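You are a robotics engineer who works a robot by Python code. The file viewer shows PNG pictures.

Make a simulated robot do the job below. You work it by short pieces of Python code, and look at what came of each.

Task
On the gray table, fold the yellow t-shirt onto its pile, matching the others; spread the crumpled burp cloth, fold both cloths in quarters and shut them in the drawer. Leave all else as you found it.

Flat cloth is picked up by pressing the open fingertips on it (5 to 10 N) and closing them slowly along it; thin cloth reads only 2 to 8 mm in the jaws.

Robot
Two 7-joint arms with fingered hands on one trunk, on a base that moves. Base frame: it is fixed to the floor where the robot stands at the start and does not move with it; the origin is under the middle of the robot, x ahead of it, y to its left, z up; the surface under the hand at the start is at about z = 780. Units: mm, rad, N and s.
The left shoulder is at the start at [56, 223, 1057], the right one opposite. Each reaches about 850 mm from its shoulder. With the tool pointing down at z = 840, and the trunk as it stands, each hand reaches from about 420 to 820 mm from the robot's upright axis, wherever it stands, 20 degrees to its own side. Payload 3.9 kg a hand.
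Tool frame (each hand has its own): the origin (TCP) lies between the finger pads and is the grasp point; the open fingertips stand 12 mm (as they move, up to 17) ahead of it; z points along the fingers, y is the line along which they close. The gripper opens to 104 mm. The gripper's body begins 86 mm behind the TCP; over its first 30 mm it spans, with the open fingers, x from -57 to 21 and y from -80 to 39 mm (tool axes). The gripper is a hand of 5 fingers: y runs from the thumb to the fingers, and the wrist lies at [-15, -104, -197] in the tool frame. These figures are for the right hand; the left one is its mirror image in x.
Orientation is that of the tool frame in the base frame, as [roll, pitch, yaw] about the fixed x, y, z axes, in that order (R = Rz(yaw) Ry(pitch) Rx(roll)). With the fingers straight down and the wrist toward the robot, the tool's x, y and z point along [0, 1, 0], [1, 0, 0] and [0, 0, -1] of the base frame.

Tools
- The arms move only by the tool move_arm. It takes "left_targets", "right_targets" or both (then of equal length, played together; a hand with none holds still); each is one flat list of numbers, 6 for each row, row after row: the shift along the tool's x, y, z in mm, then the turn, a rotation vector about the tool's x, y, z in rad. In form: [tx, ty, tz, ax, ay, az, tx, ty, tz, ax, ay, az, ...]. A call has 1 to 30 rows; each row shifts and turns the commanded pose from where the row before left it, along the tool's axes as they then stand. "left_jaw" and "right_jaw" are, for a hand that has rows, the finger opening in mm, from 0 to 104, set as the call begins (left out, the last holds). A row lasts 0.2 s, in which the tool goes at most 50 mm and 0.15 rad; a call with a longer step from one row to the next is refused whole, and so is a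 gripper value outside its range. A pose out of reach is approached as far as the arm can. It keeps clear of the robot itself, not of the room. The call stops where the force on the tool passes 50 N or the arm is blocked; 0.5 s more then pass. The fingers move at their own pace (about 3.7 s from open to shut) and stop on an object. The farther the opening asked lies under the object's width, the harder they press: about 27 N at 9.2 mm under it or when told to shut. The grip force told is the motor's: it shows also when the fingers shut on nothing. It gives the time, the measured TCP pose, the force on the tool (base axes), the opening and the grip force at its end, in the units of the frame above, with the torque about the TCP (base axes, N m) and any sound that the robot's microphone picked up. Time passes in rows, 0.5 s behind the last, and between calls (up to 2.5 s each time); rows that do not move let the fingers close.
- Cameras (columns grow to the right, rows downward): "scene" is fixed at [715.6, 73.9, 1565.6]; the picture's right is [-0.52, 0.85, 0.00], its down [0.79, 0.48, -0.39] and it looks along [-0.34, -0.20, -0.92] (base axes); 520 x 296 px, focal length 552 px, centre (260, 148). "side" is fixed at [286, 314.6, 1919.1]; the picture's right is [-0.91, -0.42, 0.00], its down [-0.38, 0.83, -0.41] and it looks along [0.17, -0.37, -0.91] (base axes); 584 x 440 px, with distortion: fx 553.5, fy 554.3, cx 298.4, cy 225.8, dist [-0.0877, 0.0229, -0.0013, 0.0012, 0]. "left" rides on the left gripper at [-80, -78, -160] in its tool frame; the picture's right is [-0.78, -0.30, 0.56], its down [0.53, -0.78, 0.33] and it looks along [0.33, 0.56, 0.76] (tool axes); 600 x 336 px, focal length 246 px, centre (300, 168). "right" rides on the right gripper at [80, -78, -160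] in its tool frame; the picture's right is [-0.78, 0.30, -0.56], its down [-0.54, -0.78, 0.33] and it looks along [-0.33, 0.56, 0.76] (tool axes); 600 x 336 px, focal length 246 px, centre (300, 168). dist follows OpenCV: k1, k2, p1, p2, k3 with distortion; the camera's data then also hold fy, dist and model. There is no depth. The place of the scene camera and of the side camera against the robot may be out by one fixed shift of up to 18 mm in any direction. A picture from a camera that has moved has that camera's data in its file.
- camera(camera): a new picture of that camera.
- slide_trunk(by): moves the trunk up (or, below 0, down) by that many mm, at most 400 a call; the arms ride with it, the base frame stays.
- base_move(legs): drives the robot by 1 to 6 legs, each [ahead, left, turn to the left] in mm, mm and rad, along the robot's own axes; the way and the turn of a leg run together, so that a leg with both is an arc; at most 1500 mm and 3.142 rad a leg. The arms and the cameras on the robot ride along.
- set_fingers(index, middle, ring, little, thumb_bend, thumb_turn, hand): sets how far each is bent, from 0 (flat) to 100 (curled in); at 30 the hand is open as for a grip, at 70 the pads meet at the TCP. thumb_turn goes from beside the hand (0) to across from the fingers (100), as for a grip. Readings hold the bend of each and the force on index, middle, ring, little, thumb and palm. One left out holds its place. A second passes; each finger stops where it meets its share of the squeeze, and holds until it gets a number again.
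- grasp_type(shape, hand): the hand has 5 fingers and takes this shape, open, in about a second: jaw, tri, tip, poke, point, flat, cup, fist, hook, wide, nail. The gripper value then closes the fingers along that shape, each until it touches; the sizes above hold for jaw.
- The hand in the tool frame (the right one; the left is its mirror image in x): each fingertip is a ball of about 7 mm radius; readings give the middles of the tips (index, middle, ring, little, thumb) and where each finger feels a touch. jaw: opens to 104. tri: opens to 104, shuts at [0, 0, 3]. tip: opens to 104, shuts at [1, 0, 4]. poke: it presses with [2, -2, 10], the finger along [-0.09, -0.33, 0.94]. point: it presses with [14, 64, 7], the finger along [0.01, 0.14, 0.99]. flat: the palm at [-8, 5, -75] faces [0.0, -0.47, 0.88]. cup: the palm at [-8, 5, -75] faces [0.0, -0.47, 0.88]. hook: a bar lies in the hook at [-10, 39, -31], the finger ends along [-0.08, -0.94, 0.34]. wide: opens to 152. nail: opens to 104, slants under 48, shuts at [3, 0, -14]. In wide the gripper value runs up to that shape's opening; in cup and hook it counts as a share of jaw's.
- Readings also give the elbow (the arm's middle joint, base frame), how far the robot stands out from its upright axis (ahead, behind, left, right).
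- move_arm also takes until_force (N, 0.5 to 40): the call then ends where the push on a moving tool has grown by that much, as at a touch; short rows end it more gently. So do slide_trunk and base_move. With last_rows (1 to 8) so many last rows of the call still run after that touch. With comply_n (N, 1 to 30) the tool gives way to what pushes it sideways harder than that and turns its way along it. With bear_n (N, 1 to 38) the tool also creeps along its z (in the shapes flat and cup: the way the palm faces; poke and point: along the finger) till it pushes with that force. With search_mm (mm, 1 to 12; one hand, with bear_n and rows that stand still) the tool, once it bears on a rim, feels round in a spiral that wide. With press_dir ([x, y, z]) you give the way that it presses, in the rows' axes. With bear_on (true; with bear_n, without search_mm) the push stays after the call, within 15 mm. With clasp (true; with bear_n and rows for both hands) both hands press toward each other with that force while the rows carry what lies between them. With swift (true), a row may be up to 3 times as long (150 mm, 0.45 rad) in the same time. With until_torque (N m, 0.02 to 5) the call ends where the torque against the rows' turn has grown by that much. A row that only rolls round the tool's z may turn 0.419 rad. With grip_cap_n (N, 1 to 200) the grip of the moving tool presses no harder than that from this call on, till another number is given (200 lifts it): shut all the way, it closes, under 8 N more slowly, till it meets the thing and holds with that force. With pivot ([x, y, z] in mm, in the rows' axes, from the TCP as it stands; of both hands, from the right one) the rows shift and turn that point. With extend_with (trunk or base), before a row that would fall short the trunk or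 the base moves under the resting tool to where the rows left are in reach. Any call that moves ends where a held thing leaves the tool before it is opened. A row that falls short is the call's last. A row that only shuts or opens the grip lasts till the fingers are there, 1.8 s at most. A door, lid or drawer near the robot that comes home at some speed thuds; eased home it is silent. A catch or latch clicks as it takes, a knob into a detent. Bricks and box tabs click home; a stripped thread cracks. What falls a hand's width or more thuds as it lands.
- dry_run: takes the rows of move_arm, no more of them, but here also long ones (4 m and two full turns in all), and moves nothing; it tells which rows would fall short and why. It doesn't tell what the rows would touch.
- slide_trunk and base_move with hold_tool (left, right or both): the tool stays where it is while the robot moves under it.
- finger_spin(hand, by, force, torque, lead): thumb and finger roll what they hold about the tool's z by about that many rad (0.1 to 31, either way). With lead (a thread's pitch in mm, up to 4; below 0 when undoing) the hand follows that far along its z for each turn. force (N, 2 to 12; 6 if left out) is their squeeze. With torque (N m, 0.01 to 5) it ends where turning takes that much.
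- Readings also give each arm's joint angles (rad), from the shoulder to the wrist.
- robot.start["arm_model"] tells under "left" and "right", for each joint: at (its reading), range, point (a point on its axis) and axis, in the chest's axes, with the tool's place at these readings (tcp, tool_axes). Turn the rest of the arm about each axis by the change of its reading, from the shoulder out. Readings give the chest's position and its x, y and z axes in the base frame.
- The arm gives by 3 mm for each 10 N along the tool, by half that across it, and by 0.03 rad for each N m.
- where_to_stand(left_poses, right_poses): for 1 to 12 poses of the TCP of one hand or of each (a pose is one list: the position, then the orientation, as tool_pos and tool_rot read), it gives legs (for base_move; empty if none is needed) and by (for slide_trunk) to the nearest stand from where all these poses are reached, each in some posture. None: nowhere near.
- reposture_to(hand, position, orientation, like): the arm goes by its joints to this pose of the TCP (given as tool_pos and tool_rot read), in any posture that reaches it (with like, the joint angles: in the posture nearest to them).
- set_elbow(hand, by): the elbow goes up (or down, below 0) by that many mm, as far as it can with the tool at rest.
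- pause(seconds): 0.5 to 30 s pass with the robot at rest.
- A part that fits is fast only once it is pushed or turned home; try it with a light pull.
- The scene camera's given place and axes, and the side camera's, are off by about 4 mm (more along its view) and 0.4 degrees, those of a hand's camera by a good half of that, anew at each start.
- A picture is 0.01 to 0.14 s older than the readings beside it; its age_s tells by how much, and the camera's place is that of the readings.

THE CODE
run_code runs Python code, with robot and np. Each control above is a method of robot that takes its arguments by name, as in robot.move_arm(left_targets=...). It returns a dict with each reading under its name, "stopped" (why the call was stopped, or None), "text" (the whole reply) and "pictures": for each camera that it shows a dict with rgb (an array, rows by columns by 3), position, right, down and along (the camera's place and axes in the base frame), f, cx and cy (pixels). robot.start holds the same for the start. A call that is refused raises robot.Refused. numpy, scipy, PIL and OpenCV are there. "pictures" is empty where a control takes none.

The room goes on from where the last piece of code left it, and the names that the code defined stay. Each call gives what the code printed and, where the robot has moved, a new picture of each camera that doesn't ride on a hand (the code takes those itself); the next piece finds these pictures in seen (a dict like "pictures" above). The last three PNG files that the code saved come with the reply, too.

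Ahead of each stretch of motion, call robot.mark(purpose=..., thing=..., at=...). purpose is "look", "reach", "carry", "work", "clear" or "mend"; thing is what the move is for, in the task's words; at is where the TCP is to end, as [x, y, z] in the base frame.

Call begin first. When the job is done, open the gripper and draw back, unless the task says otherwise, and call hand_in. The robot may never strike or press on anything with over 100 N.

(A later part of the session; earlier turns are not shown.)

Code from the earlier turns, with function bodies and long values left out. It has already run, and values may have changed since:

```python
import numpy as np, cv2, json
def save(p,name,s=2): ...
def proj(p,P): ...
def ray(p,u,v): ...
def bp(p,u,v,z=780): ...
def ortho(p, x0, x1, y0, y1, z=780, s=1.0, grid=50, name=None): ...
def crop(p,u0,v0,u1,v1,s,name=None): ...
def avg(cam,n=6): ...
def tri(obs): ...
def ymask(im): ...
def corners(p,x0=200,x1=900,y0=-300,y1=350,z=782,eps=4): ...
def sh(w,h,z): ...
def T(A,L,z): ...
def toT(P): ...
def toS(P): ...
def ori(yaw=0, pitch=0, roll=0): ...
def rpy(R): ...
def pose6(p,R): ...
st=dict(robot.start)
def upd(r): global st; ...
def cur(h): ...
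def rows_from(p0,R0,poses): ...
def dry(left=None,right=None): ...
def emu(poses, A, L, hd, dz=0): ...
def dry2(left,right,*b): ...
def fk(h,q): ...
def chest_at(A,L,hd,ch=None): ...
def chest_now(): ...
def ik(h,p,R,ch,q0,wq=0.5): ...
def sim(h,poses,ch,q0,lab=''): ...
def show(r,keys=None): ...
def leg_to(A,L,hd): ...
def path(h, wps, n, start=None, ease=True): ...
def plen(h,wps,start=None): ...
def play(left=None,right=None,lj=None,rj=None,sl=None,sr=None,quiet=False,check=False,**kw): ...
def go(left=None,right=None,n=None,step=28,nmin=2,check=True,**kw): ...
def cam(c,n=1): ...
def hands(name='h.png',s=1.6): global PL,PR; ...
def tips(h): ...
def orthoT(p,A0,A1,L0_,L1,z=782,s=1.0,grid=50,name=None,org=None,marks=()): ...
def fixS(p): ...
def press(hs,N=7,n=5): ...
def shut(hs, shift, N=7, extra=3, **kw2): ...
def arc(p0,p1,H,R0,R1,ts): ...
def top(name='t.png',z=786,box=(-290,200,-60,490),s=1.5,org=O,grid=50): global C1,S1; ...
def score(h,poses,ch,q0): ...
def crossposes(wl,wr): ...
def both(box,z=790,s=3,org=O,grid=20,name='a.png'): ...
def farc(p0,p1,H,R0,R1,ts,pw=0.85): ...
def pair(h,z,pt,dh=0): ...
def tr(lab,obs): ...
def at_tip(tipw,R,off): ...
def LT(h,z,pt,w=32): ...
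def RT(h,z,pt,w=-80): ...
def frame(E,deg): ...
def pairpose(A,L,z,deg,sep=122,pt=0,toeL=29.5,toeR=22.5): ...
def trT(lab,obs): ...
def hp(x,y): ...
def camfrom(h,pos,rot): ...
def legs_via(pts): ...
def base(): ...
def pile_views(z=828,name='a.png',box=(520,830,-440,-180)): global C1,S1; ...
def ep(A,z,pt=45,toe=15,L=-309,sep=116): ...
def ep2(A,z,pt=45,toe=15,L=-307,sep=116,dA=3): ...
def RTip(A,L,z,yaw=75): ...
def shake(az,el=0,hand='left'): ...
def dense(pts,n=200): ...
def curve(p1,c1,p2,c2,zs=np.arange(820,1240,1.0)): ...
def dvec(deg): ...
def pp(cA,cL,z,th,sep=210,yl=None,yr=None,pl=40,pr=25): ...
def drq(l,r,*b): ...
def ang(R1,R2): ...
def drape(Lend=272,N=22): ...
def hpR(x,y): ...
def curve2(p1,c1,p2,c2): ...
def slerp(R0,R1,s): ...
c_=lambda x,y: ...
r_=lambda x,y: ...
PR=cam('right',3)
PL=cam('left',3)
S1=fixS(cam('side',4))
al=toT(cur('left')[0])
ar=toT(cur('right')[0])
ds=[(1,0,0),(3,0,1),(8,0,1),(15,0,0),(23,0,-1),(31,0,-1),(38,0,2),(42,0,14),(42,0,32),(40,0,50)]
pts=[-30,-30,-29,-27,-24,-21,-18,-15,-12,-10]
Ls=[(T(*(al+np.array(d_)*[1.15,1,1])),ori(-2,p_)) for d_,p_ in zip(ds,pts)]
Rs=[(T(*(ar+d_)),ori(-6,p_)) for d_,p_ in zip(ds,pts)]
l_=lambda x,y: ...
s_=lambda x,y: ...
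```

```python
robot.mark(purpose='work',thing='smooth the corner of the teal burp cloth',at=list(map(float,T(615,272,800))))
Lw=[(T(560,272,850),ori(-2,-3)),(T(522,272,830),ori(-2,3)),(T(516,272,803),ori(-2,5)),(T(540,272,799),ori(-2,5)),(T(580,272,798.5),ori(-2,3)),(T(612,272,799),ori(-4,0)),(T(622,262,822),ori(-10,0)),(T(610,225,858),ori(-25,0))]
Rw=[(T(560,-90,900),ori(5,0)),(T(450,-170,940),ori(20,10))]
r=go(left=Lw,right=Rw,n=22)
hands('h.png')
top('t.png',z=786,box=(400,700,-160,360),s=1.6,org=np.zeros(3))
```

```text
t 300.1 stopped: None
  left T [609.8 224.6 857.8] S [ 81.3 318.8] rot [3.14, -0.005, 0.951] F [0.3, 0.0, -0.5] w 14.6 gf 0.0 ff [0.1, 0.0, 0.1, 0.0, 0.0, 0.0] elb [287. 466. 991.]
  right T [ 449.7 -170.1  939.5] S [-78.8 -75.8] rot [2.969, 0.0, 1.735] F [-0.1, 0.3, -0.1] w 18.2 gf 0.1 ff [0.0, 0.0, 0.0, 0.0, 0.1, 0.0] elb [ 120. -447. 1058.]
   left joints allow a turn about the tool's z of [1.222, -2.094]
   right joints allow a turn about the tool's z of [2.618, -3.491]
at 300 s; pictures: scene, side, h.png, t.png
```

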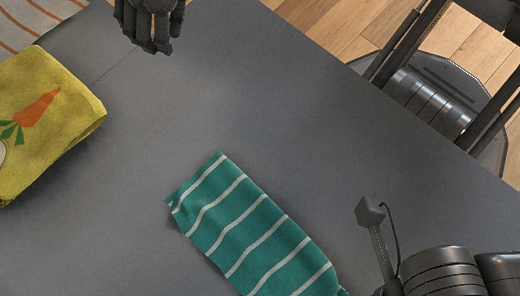

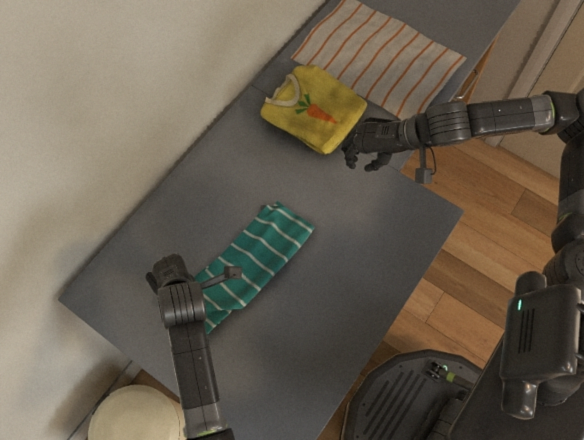

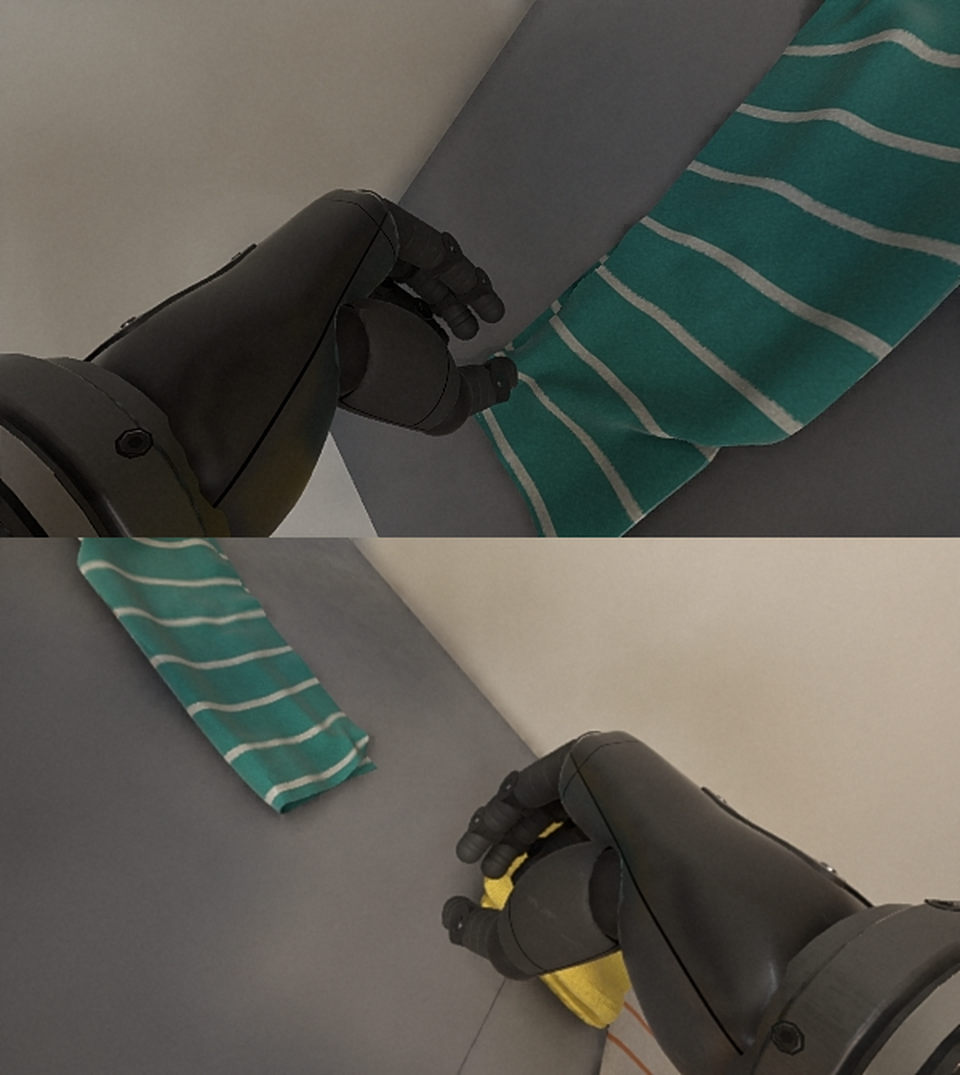

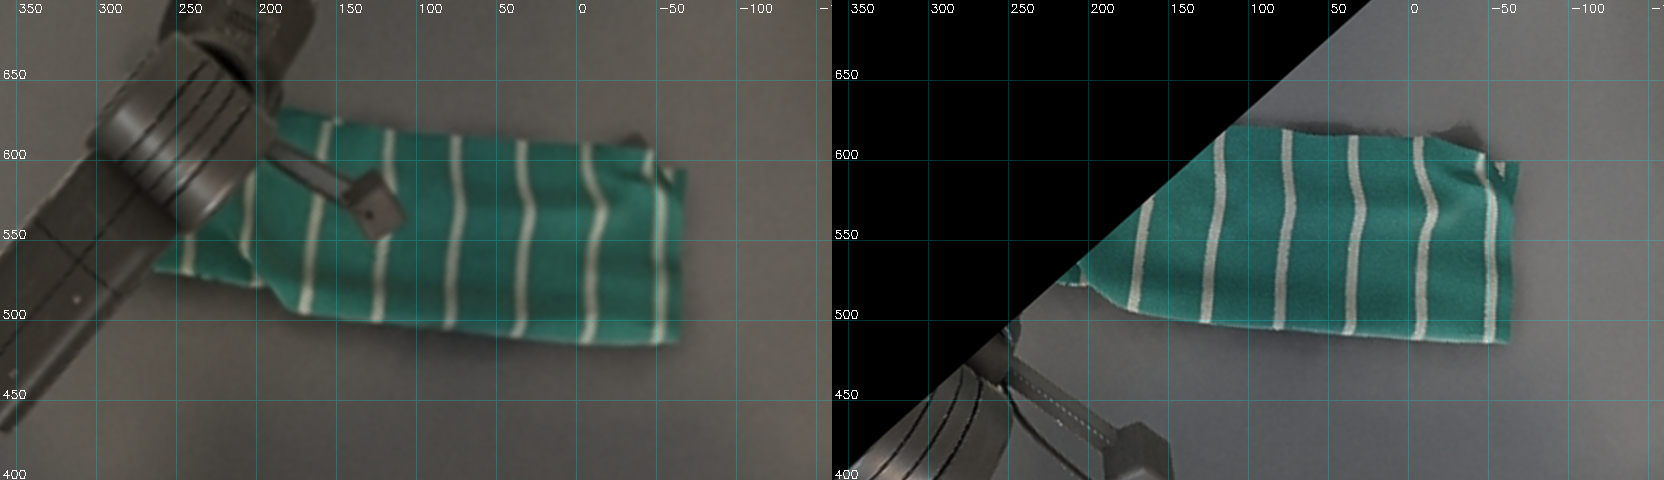

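```python
Rl=ori(-90,0); Pp=T(548,-29,802)
print(drq([(T(560,20,865),ori(-80,0)),(Pp,Rl),(T(560,115,875),ori(-85,22)),(T(590,245,808),ori(-78,45))],[cur('right')]*4))
robot.mark(purpose='reach',thing='right end of the half-folded teal cloth',at=list(map(float,Pp)))
r=go(left=[(T(575,90,872),ori(-60,0)),(T(550,-20,845),ori(-88,0)),(T(548,-29,822),Rl)],lj=44)
hands('h.png')
top('t.png',z=786,box=(400,700,-160,360),s=1.6,org=np.zeros(3))
```

```text
() every row is in reach
t 303.4 stopped: None
  left T [548.  -29.4 822.8] S [19.5 64.8] rot [3.138, 0.002, -0.178] F [0.2, 0.0, -0.2] w 41.9 gf 0.0 ff [0.0, 0.1, 0.0, 0.1, 0.1, 0.1] elb [329. 272. 999.]
  right T [ 449.9 -170.1  939.4] S [-78.6 -75.8] rot [2.969, 0.0, 1.735] F [-0.3, 0.2, -0.3] w 18.2 gf 0.1 ff [0.0, 0.0, 0.0, 0.1, 0.0, 0.0] elb [ 121. -446. 1058.]
   left joints allow a turn about the tool's z of [0.175, -2.269]
at 303 s; pictures: scene, side, h.png, t.png
```

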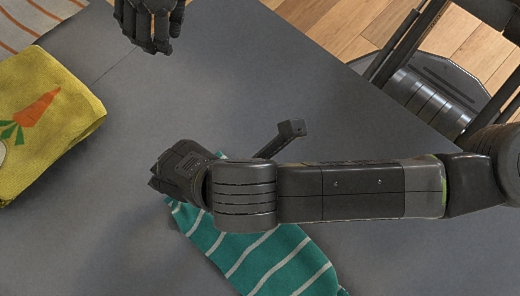

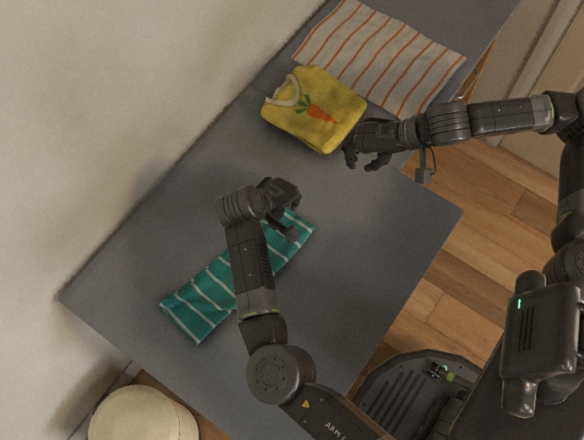

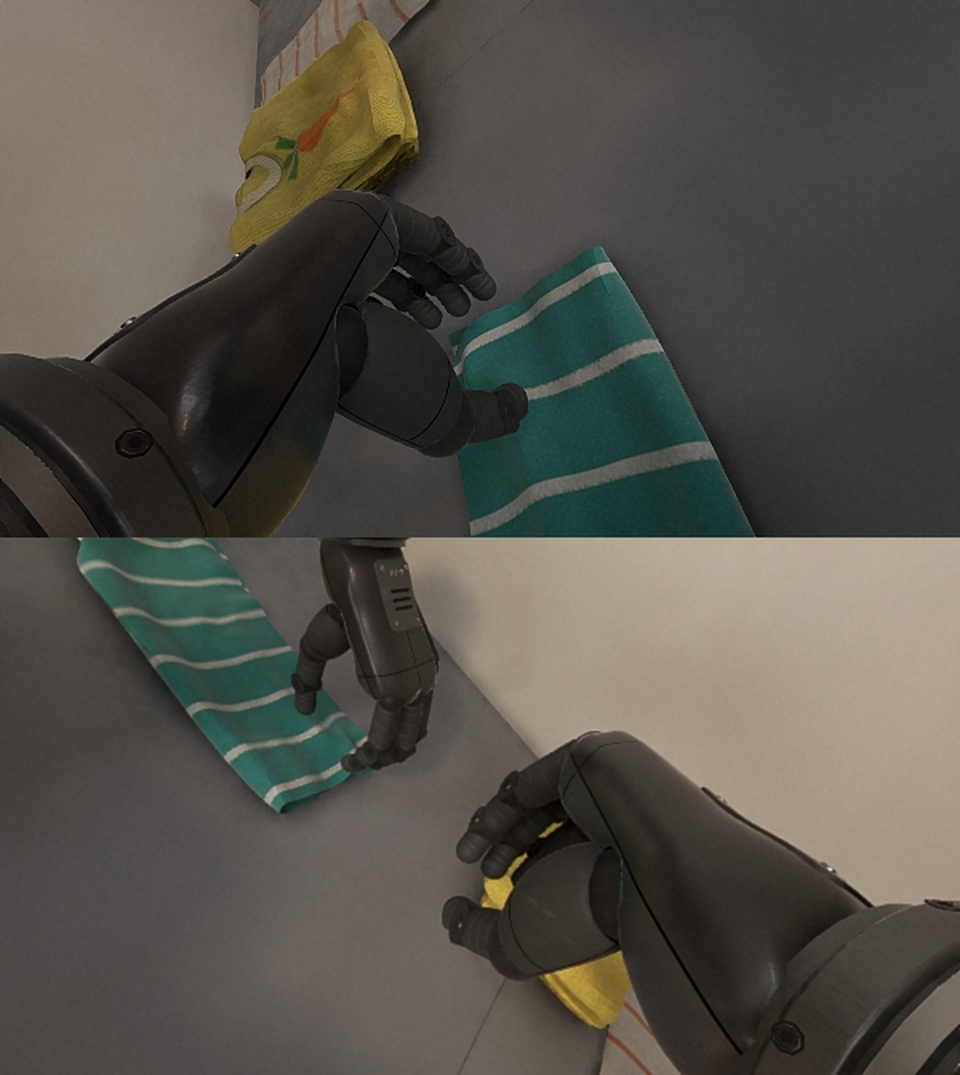

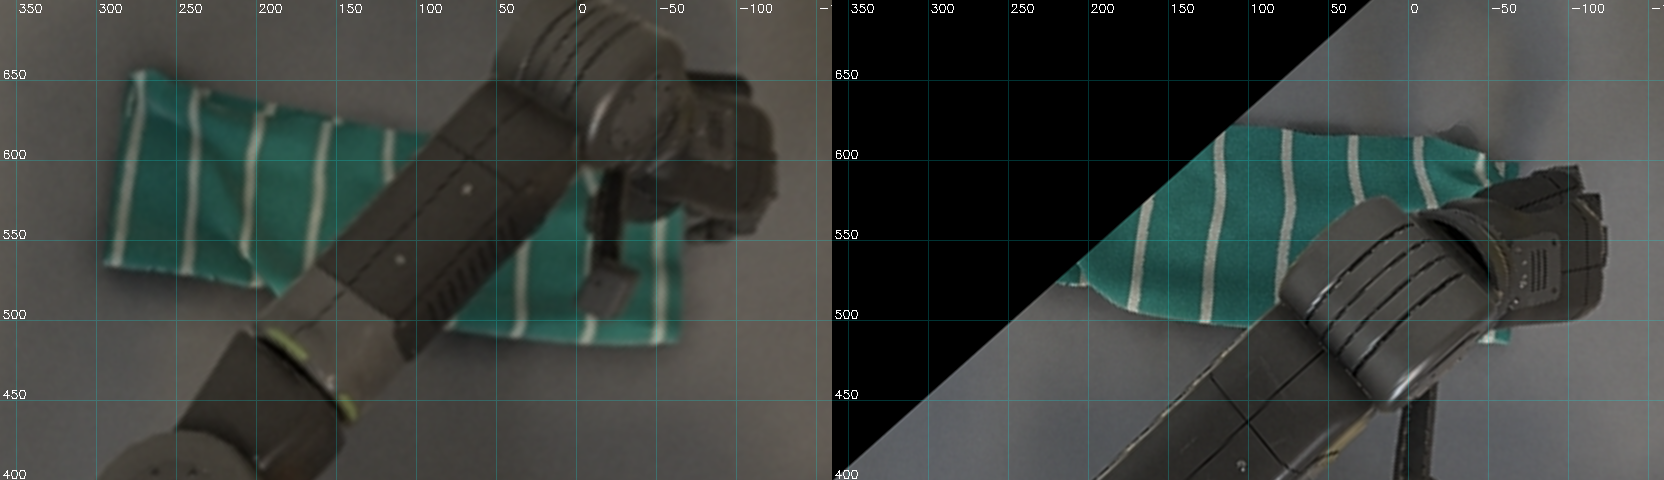

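```python
r=go(left=[(T(547,-28,798),Rl)],n=3,quiet=True)
press(['left'],N=9,n=4)
shut(['left'],{'left':-14},N=9)
PL=cam('left',3); PR=cam('right',3); crop(PL,230,130,430,310,5,'a.png'); crop(PR,120,60,300,200,6,'b.png')
print(st['left_bend'],[toT(t) for t in tips('left')])
```

```text
t 305.4 stopped: None
  left T [547.4 -29.2 793.4] S [18.9 65. ] rot [3.136, -0.005, -0.185] F [-0.7, 0.9, 9.0] w 42.4 gf 0.0 ff [0.0, 0.1, 0.0, 0.0, 0.1, 0.0] elb [328. 271. 994.]
  right T [ 449.6 -170.   939.3] S [-78.9 -75.7] rot [2.969, 0.0, 1.735] F [-0.2, 0.3, -0.4] w 18.2 gf 0.1 ff [0.0, 0.0, 0.0, 0.0, 0.0, 0.1] elb [ 121. -445. 1058.]
   left_mean force [0.03, 0.45, 4.25]
   right_mean force [-0.04, 0.26, -0.21]
   left joints allow a turn about the tool's z of [0.175, -2.269]
t 308.0 stopped: None
  left T [547.6 -15.1 793.9] S [19.1 79.2] rot [3.14, -0.005, -0.185] F [-0.2, -0.7, 8.4] w 0.0 gf 27.0 ff [0.0, 0.0, 0.1, 0.0, 0.0, 0.0] elb [328. 287. 992.]
  right T [ 449.7 -169.9  939.4] S [-78.8 -75.6] rot [2.969, 0.0, 1.735] F [-0.1, 0.3, -0.2] w 18.2 gf 0.1 ff [0.0, 0.0, 0.1, 0.1, 0.0, 0.0] elb [ 122. -445. 1058.]
   left_mean force [0.0, -1.49, 9.4]
   right_mean force [-0.17, 0.28, -0.27]
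   left joints allow a turn about the tool's z of [0.175, -2.443]
[67.0, 70.0, 72.0, 72.0, 70.0, 100.0] [array([541.3, -19.5, 789. ]), array([559.7, -20. , 790.2]), array([575.5, -15.2, 793.9]), array([590.2, -17.6, 805.8]), array([547.6,  -5.8, 790. ])]
at 308 s; pictures: scene, side, a.png, b.png
```

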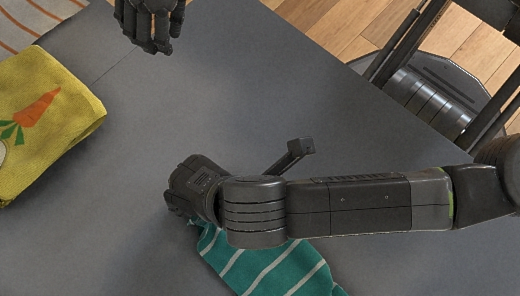

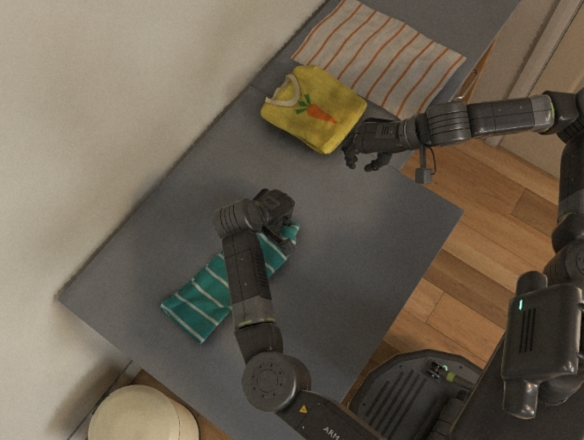

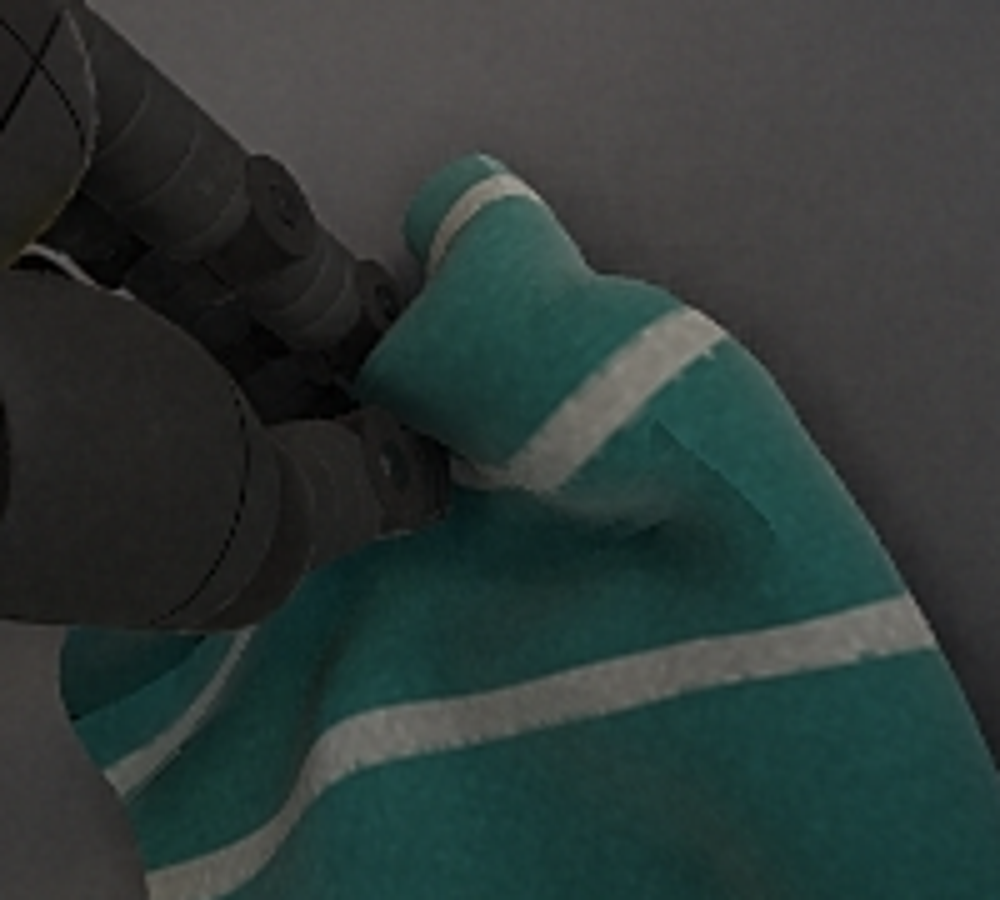

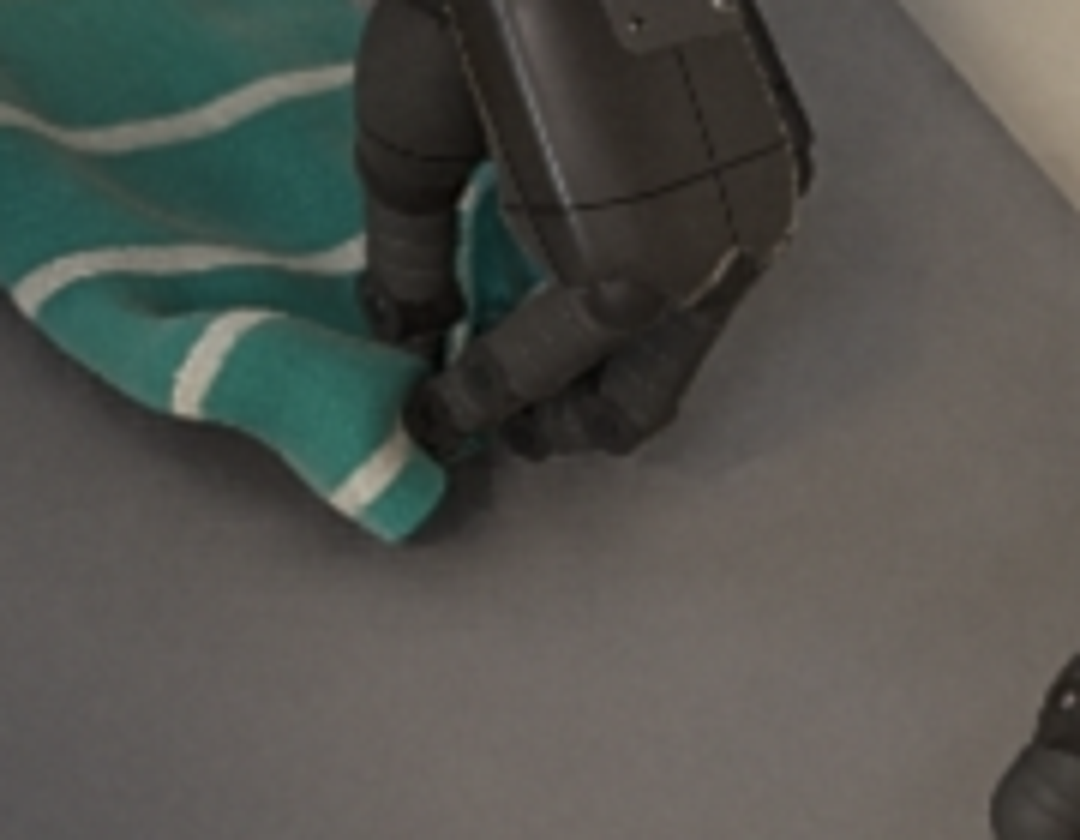

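```python
robot.mark(purpose='work',thing='fold the teal burp cloth in quarters',at=list(map(float,T(592,240,808))))
r=go(left=[(T(548,-6,822),ori(-90,2)),(T(552,35,865),ori(-89,9)),(T(564,108,886),ori(-86,21))],n=10)
hands('h.png')
top('t.png',z=786,box=(400,700,-160,360),s=1.6,org=np.zeros(3))
```

```text
t 310.5 stopped: None
  left T [564.3 108.9 880.5] S [ 35.8 203.1] rot [2.779, 0.0, -0.115] F [0.7, 0.0, -0.7] w 0.0 gf 27.5 ff [0.0, 0.1, 0.0, 0.0, 0.0, 0.0] elb [304. 422. 975.]
  right T [ 449.9 -170.2  939.3] S [-78.6 -75.9] rot [2.969, 0.0, 1.735] F [-0.1, 0.2, -0.4] w 18.2 gf 0.1 ff [0.1, 0.0, 0.1, 0.0, 0.1, 0.0] elb [ 120. -447. 1058.]
   left joints allow a turn about the tool's z of [0.698, -3.491]
at 311 s; pictures: scene, side, h.png, t.png
```

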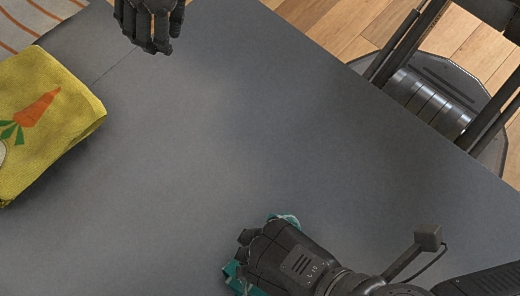

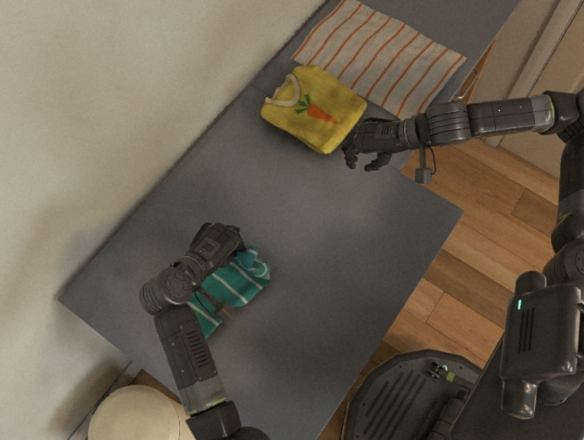

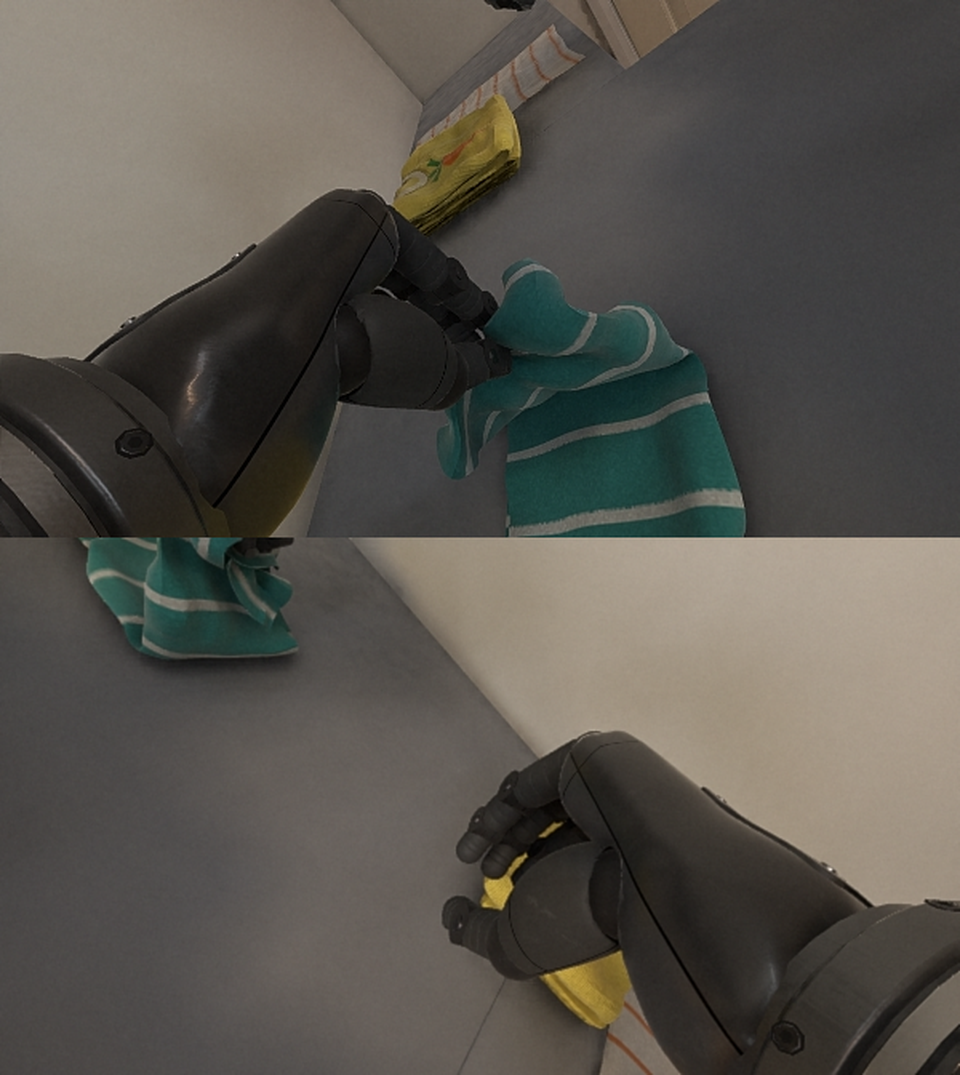

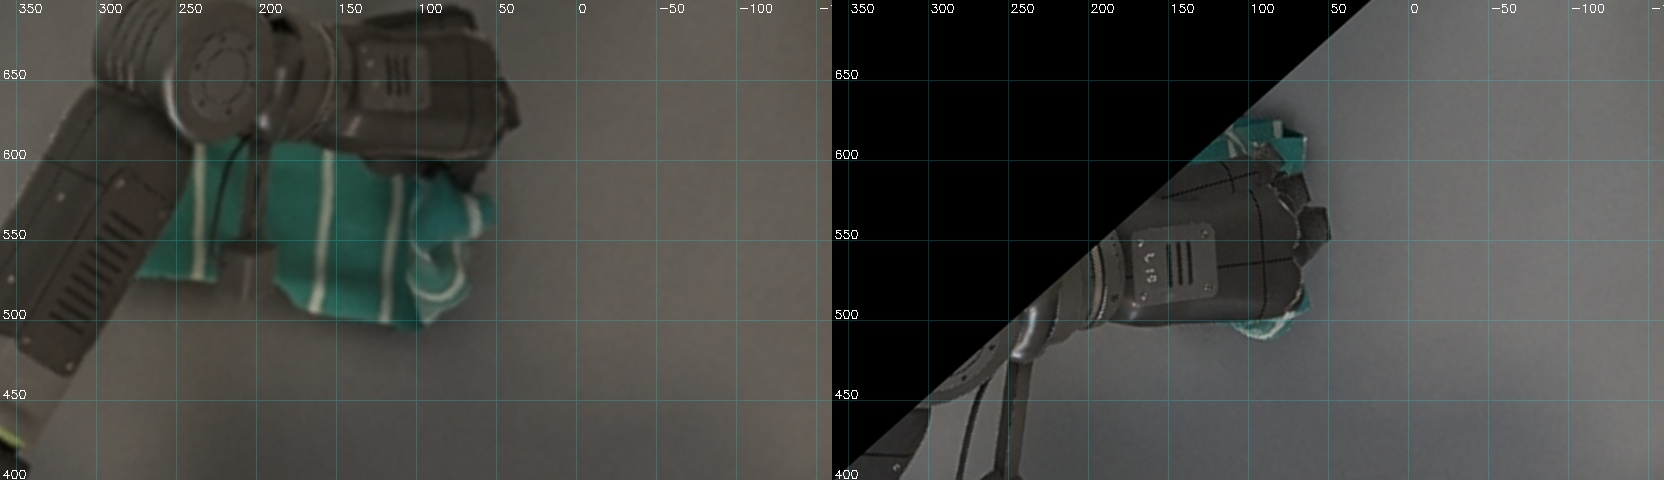

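```python
for yw,pt in [(-98,45),(-98,35),(-98,25),(-92,40),(-92,30),(-88,40),(-85,45)]:
    print(yw,pt,drq([(T(578,180,862),ori((yw-86)/2,(pt+21)/2)),(T(590,238,810),ori(yw,pt)),(T(596,275,812),ori(yw,pt-8))],[cur('right')]*3))
print(st['trunk travel left (down, up)'], st['chest position'])
```

```text
-98 45 () left hand would fall short: row 2, 3 (row 2: the arm is stretched; short by 40.0 mm and 0.122 rad; the last pose is in reach with the trunk moved by -150.0 mm; with extend_with the robot looks for a place from which the rows ar
-98 35 () left hand would fall short: row 2, 3 (row 2: the arm is stretched; short by 28.0 mm and 0.052 rad; the last pose is in reach with the trunk moved by -150.0 mm; with extend_with the robot looks for a place from which the rows ar
-98 25 () left hand would fall short: row 2, 3 (row 2: the arm is stretched; short by 13.0 mm and 0.017 rad; the last pose is in reach with the trunk moved by -150.0 mm; with extend_with the robot looks for a place from which the rows ar
-92 40 () left hand would fall short: row 2, 3 (row 2: the arm is stretched; short by 11.0 mm and 0.017 rad; the last pose is in reach with the trunk moved by -100.0 mm; with extend_with the robot looks for a place from which the rows ar
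-92 30 () every row is in reach
-88 40 () every row is in reach
-85 45 () every row is in reach
[-179.0, 212.0] [-14.9, 87.7, 1061.3]
at 311 s; pictures: scene, side
```

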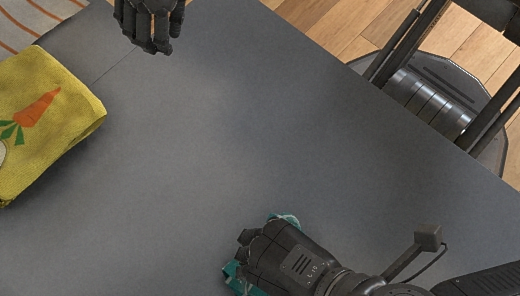

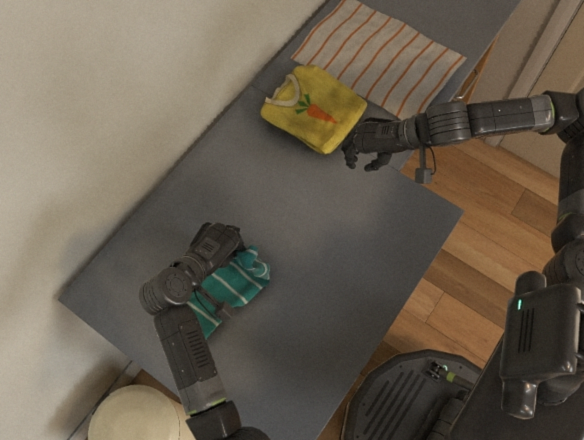

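```python
r=go(left=[(T(575,170,866),ori(-89,27)),(T(584,216,833),ori(-91,30)),(T(588,238,811),ori(-92,32))],n=10)
hands('h.png')
top('t.png',z=788,box=(440,720,50,360),s=2.5,org=np.zeros(3))
```

```text
t 313.9 stopped: None
  left T [588.  238.4 810.5] S [ 59.5 332.7] rot [2.585, -0.001, -0.221] F [0.5, -0.3, -0.4] w 0.0 gf 27.2 ff [0.0, 0.0, 0.1, 0.1, 0.0, 0.1] elb [309. 400. 968.]
  right T [ 450.  -169.9  939.3] S [-78.5 -75.7] rot [2.969, 0.0, 1.735] F [0.1, 0.3, -0.7] w 18.2 gf 0.0 ff [0.0, 0.0, 0.0, 0.1, 0.0, 0.1] elb [ 120. -447. 1058.]
   left joints allow a turn about the tool's z of [0.0, -3.665]
at 314 s; pictures: scene, side, h.png, t.png
```

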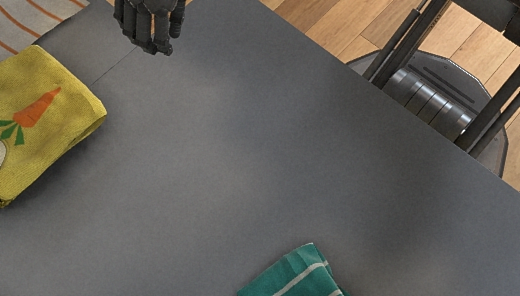

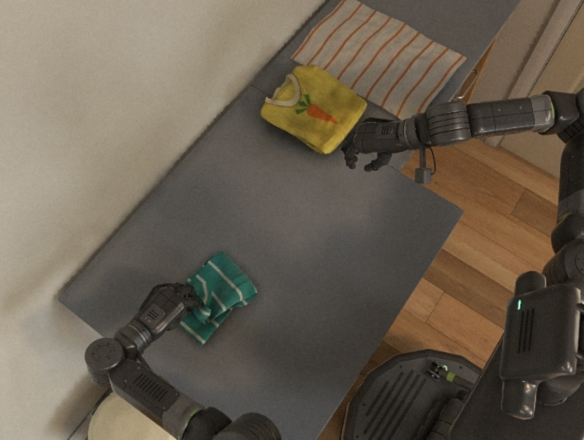

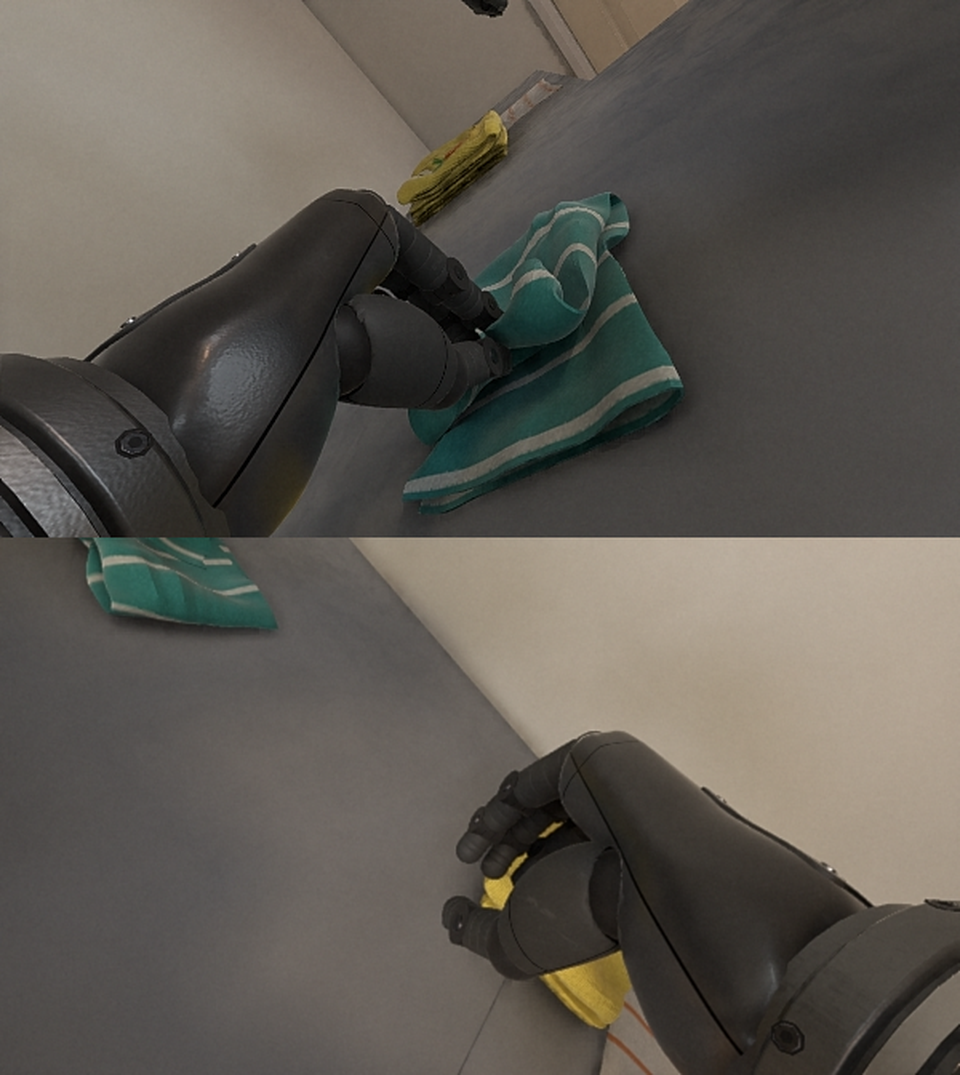

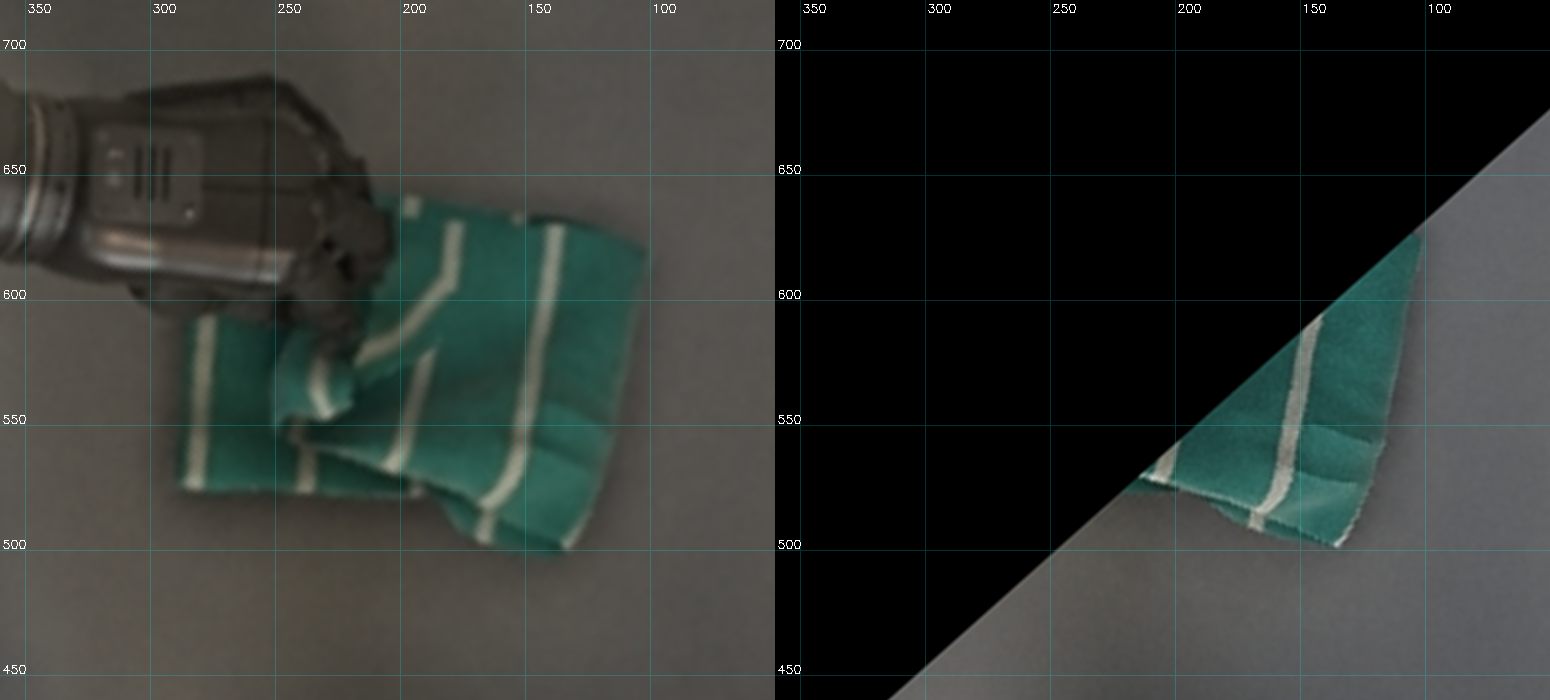

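```python
al=toT(cur('left')[0])
ds=[(0,1,0),(0,3,0),(1,8,-1),(1,16,-3),(2,26,-5),(3,37,-6),(4,48,-7),(5,58,-6),(5,66,2),(3,68,20),(-2,64,45),(-10,55,65)]
pts=[32,32,30,27,23,19,16,13,12,12,12,12]
yws=[-92]*8+[-90,-87,-82,-76]
robot.mark(purpose='clear',thing='teal burp cloth',at=list(map(float,T(*(al+ds[-1])))))
Ls=[(T(*(al+np.array(d_))),ori(y_,p_)) for d_,p_,y_ in zip(ds,pts,yws)]
r=play(left=Ls,lj=20,check=True)
hands('h.png')
top('t.png',z=788,box=(440,720,50,360),s=2.5,org=np.zeros(3))
```

```text
t 316.9 stopped: None
  left T [577.8 293.9 875.7] S [ 49.3 388.2] rot [2.927, 0.002, 0.061] F [0.7, 0.2, -0.4] w 22.1 gf 0.1 ff [0.1, 0.0, 0.1, 0.1, 0.0, 0.0] elb [264. 503. 997.]
  right T [ 450.3 -169.4  939.1] S [-78.2 -75.1] rot [2.971, 0.0, 1.735] F [-0.4, -0.2, -0.6] w 18.2 gf 0.1 ff [0.0, 0.1, 0.0, 0.0, 0.1, 0.1] elb [ 120. -447. 1058.]
   left joints allow a turn about the tool's z of [0.698, -3.665]
at 317 s; pictures: scene, side, h.png, t.png
```

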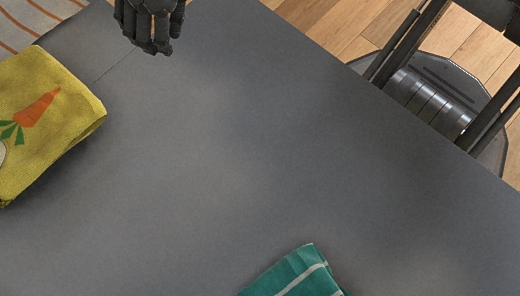

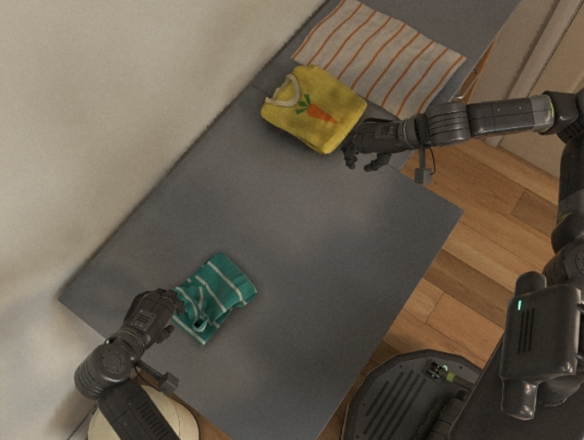

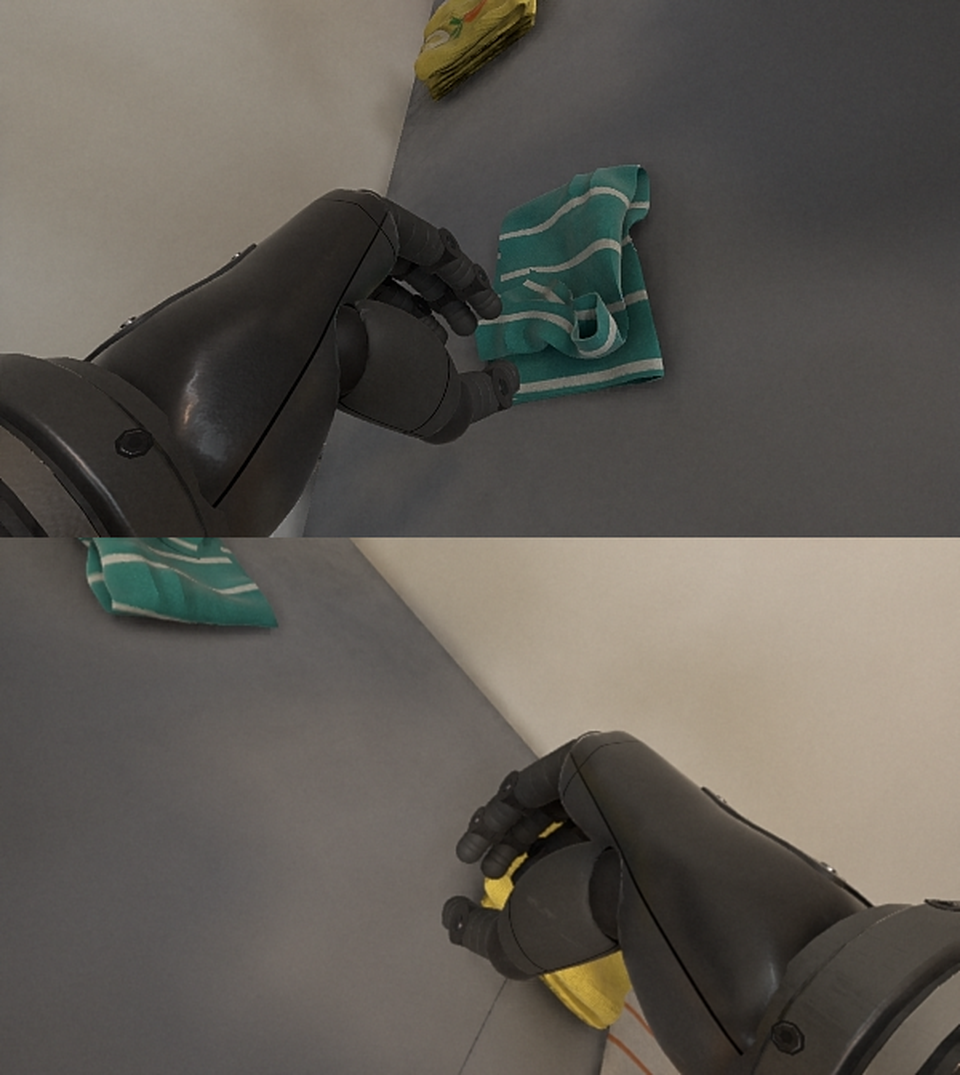

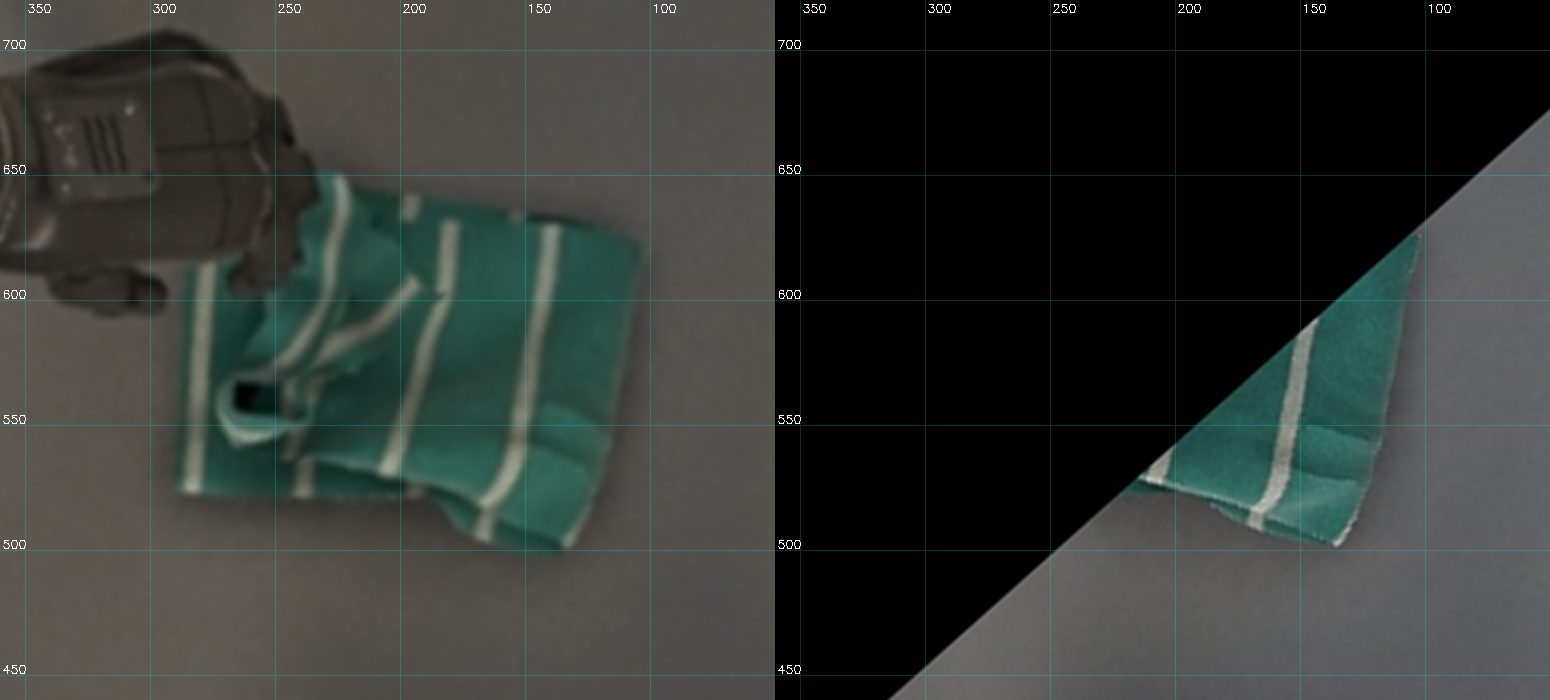

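```python
PL=cam('left',5); S1=fixS(cam('side',5))
crop(PL,285,90,435,265,6,'a.png'); crop(S1,160,240,270,355,9,'b.png')
```

```text
at 317 s; pictures: a.png, b.png
```

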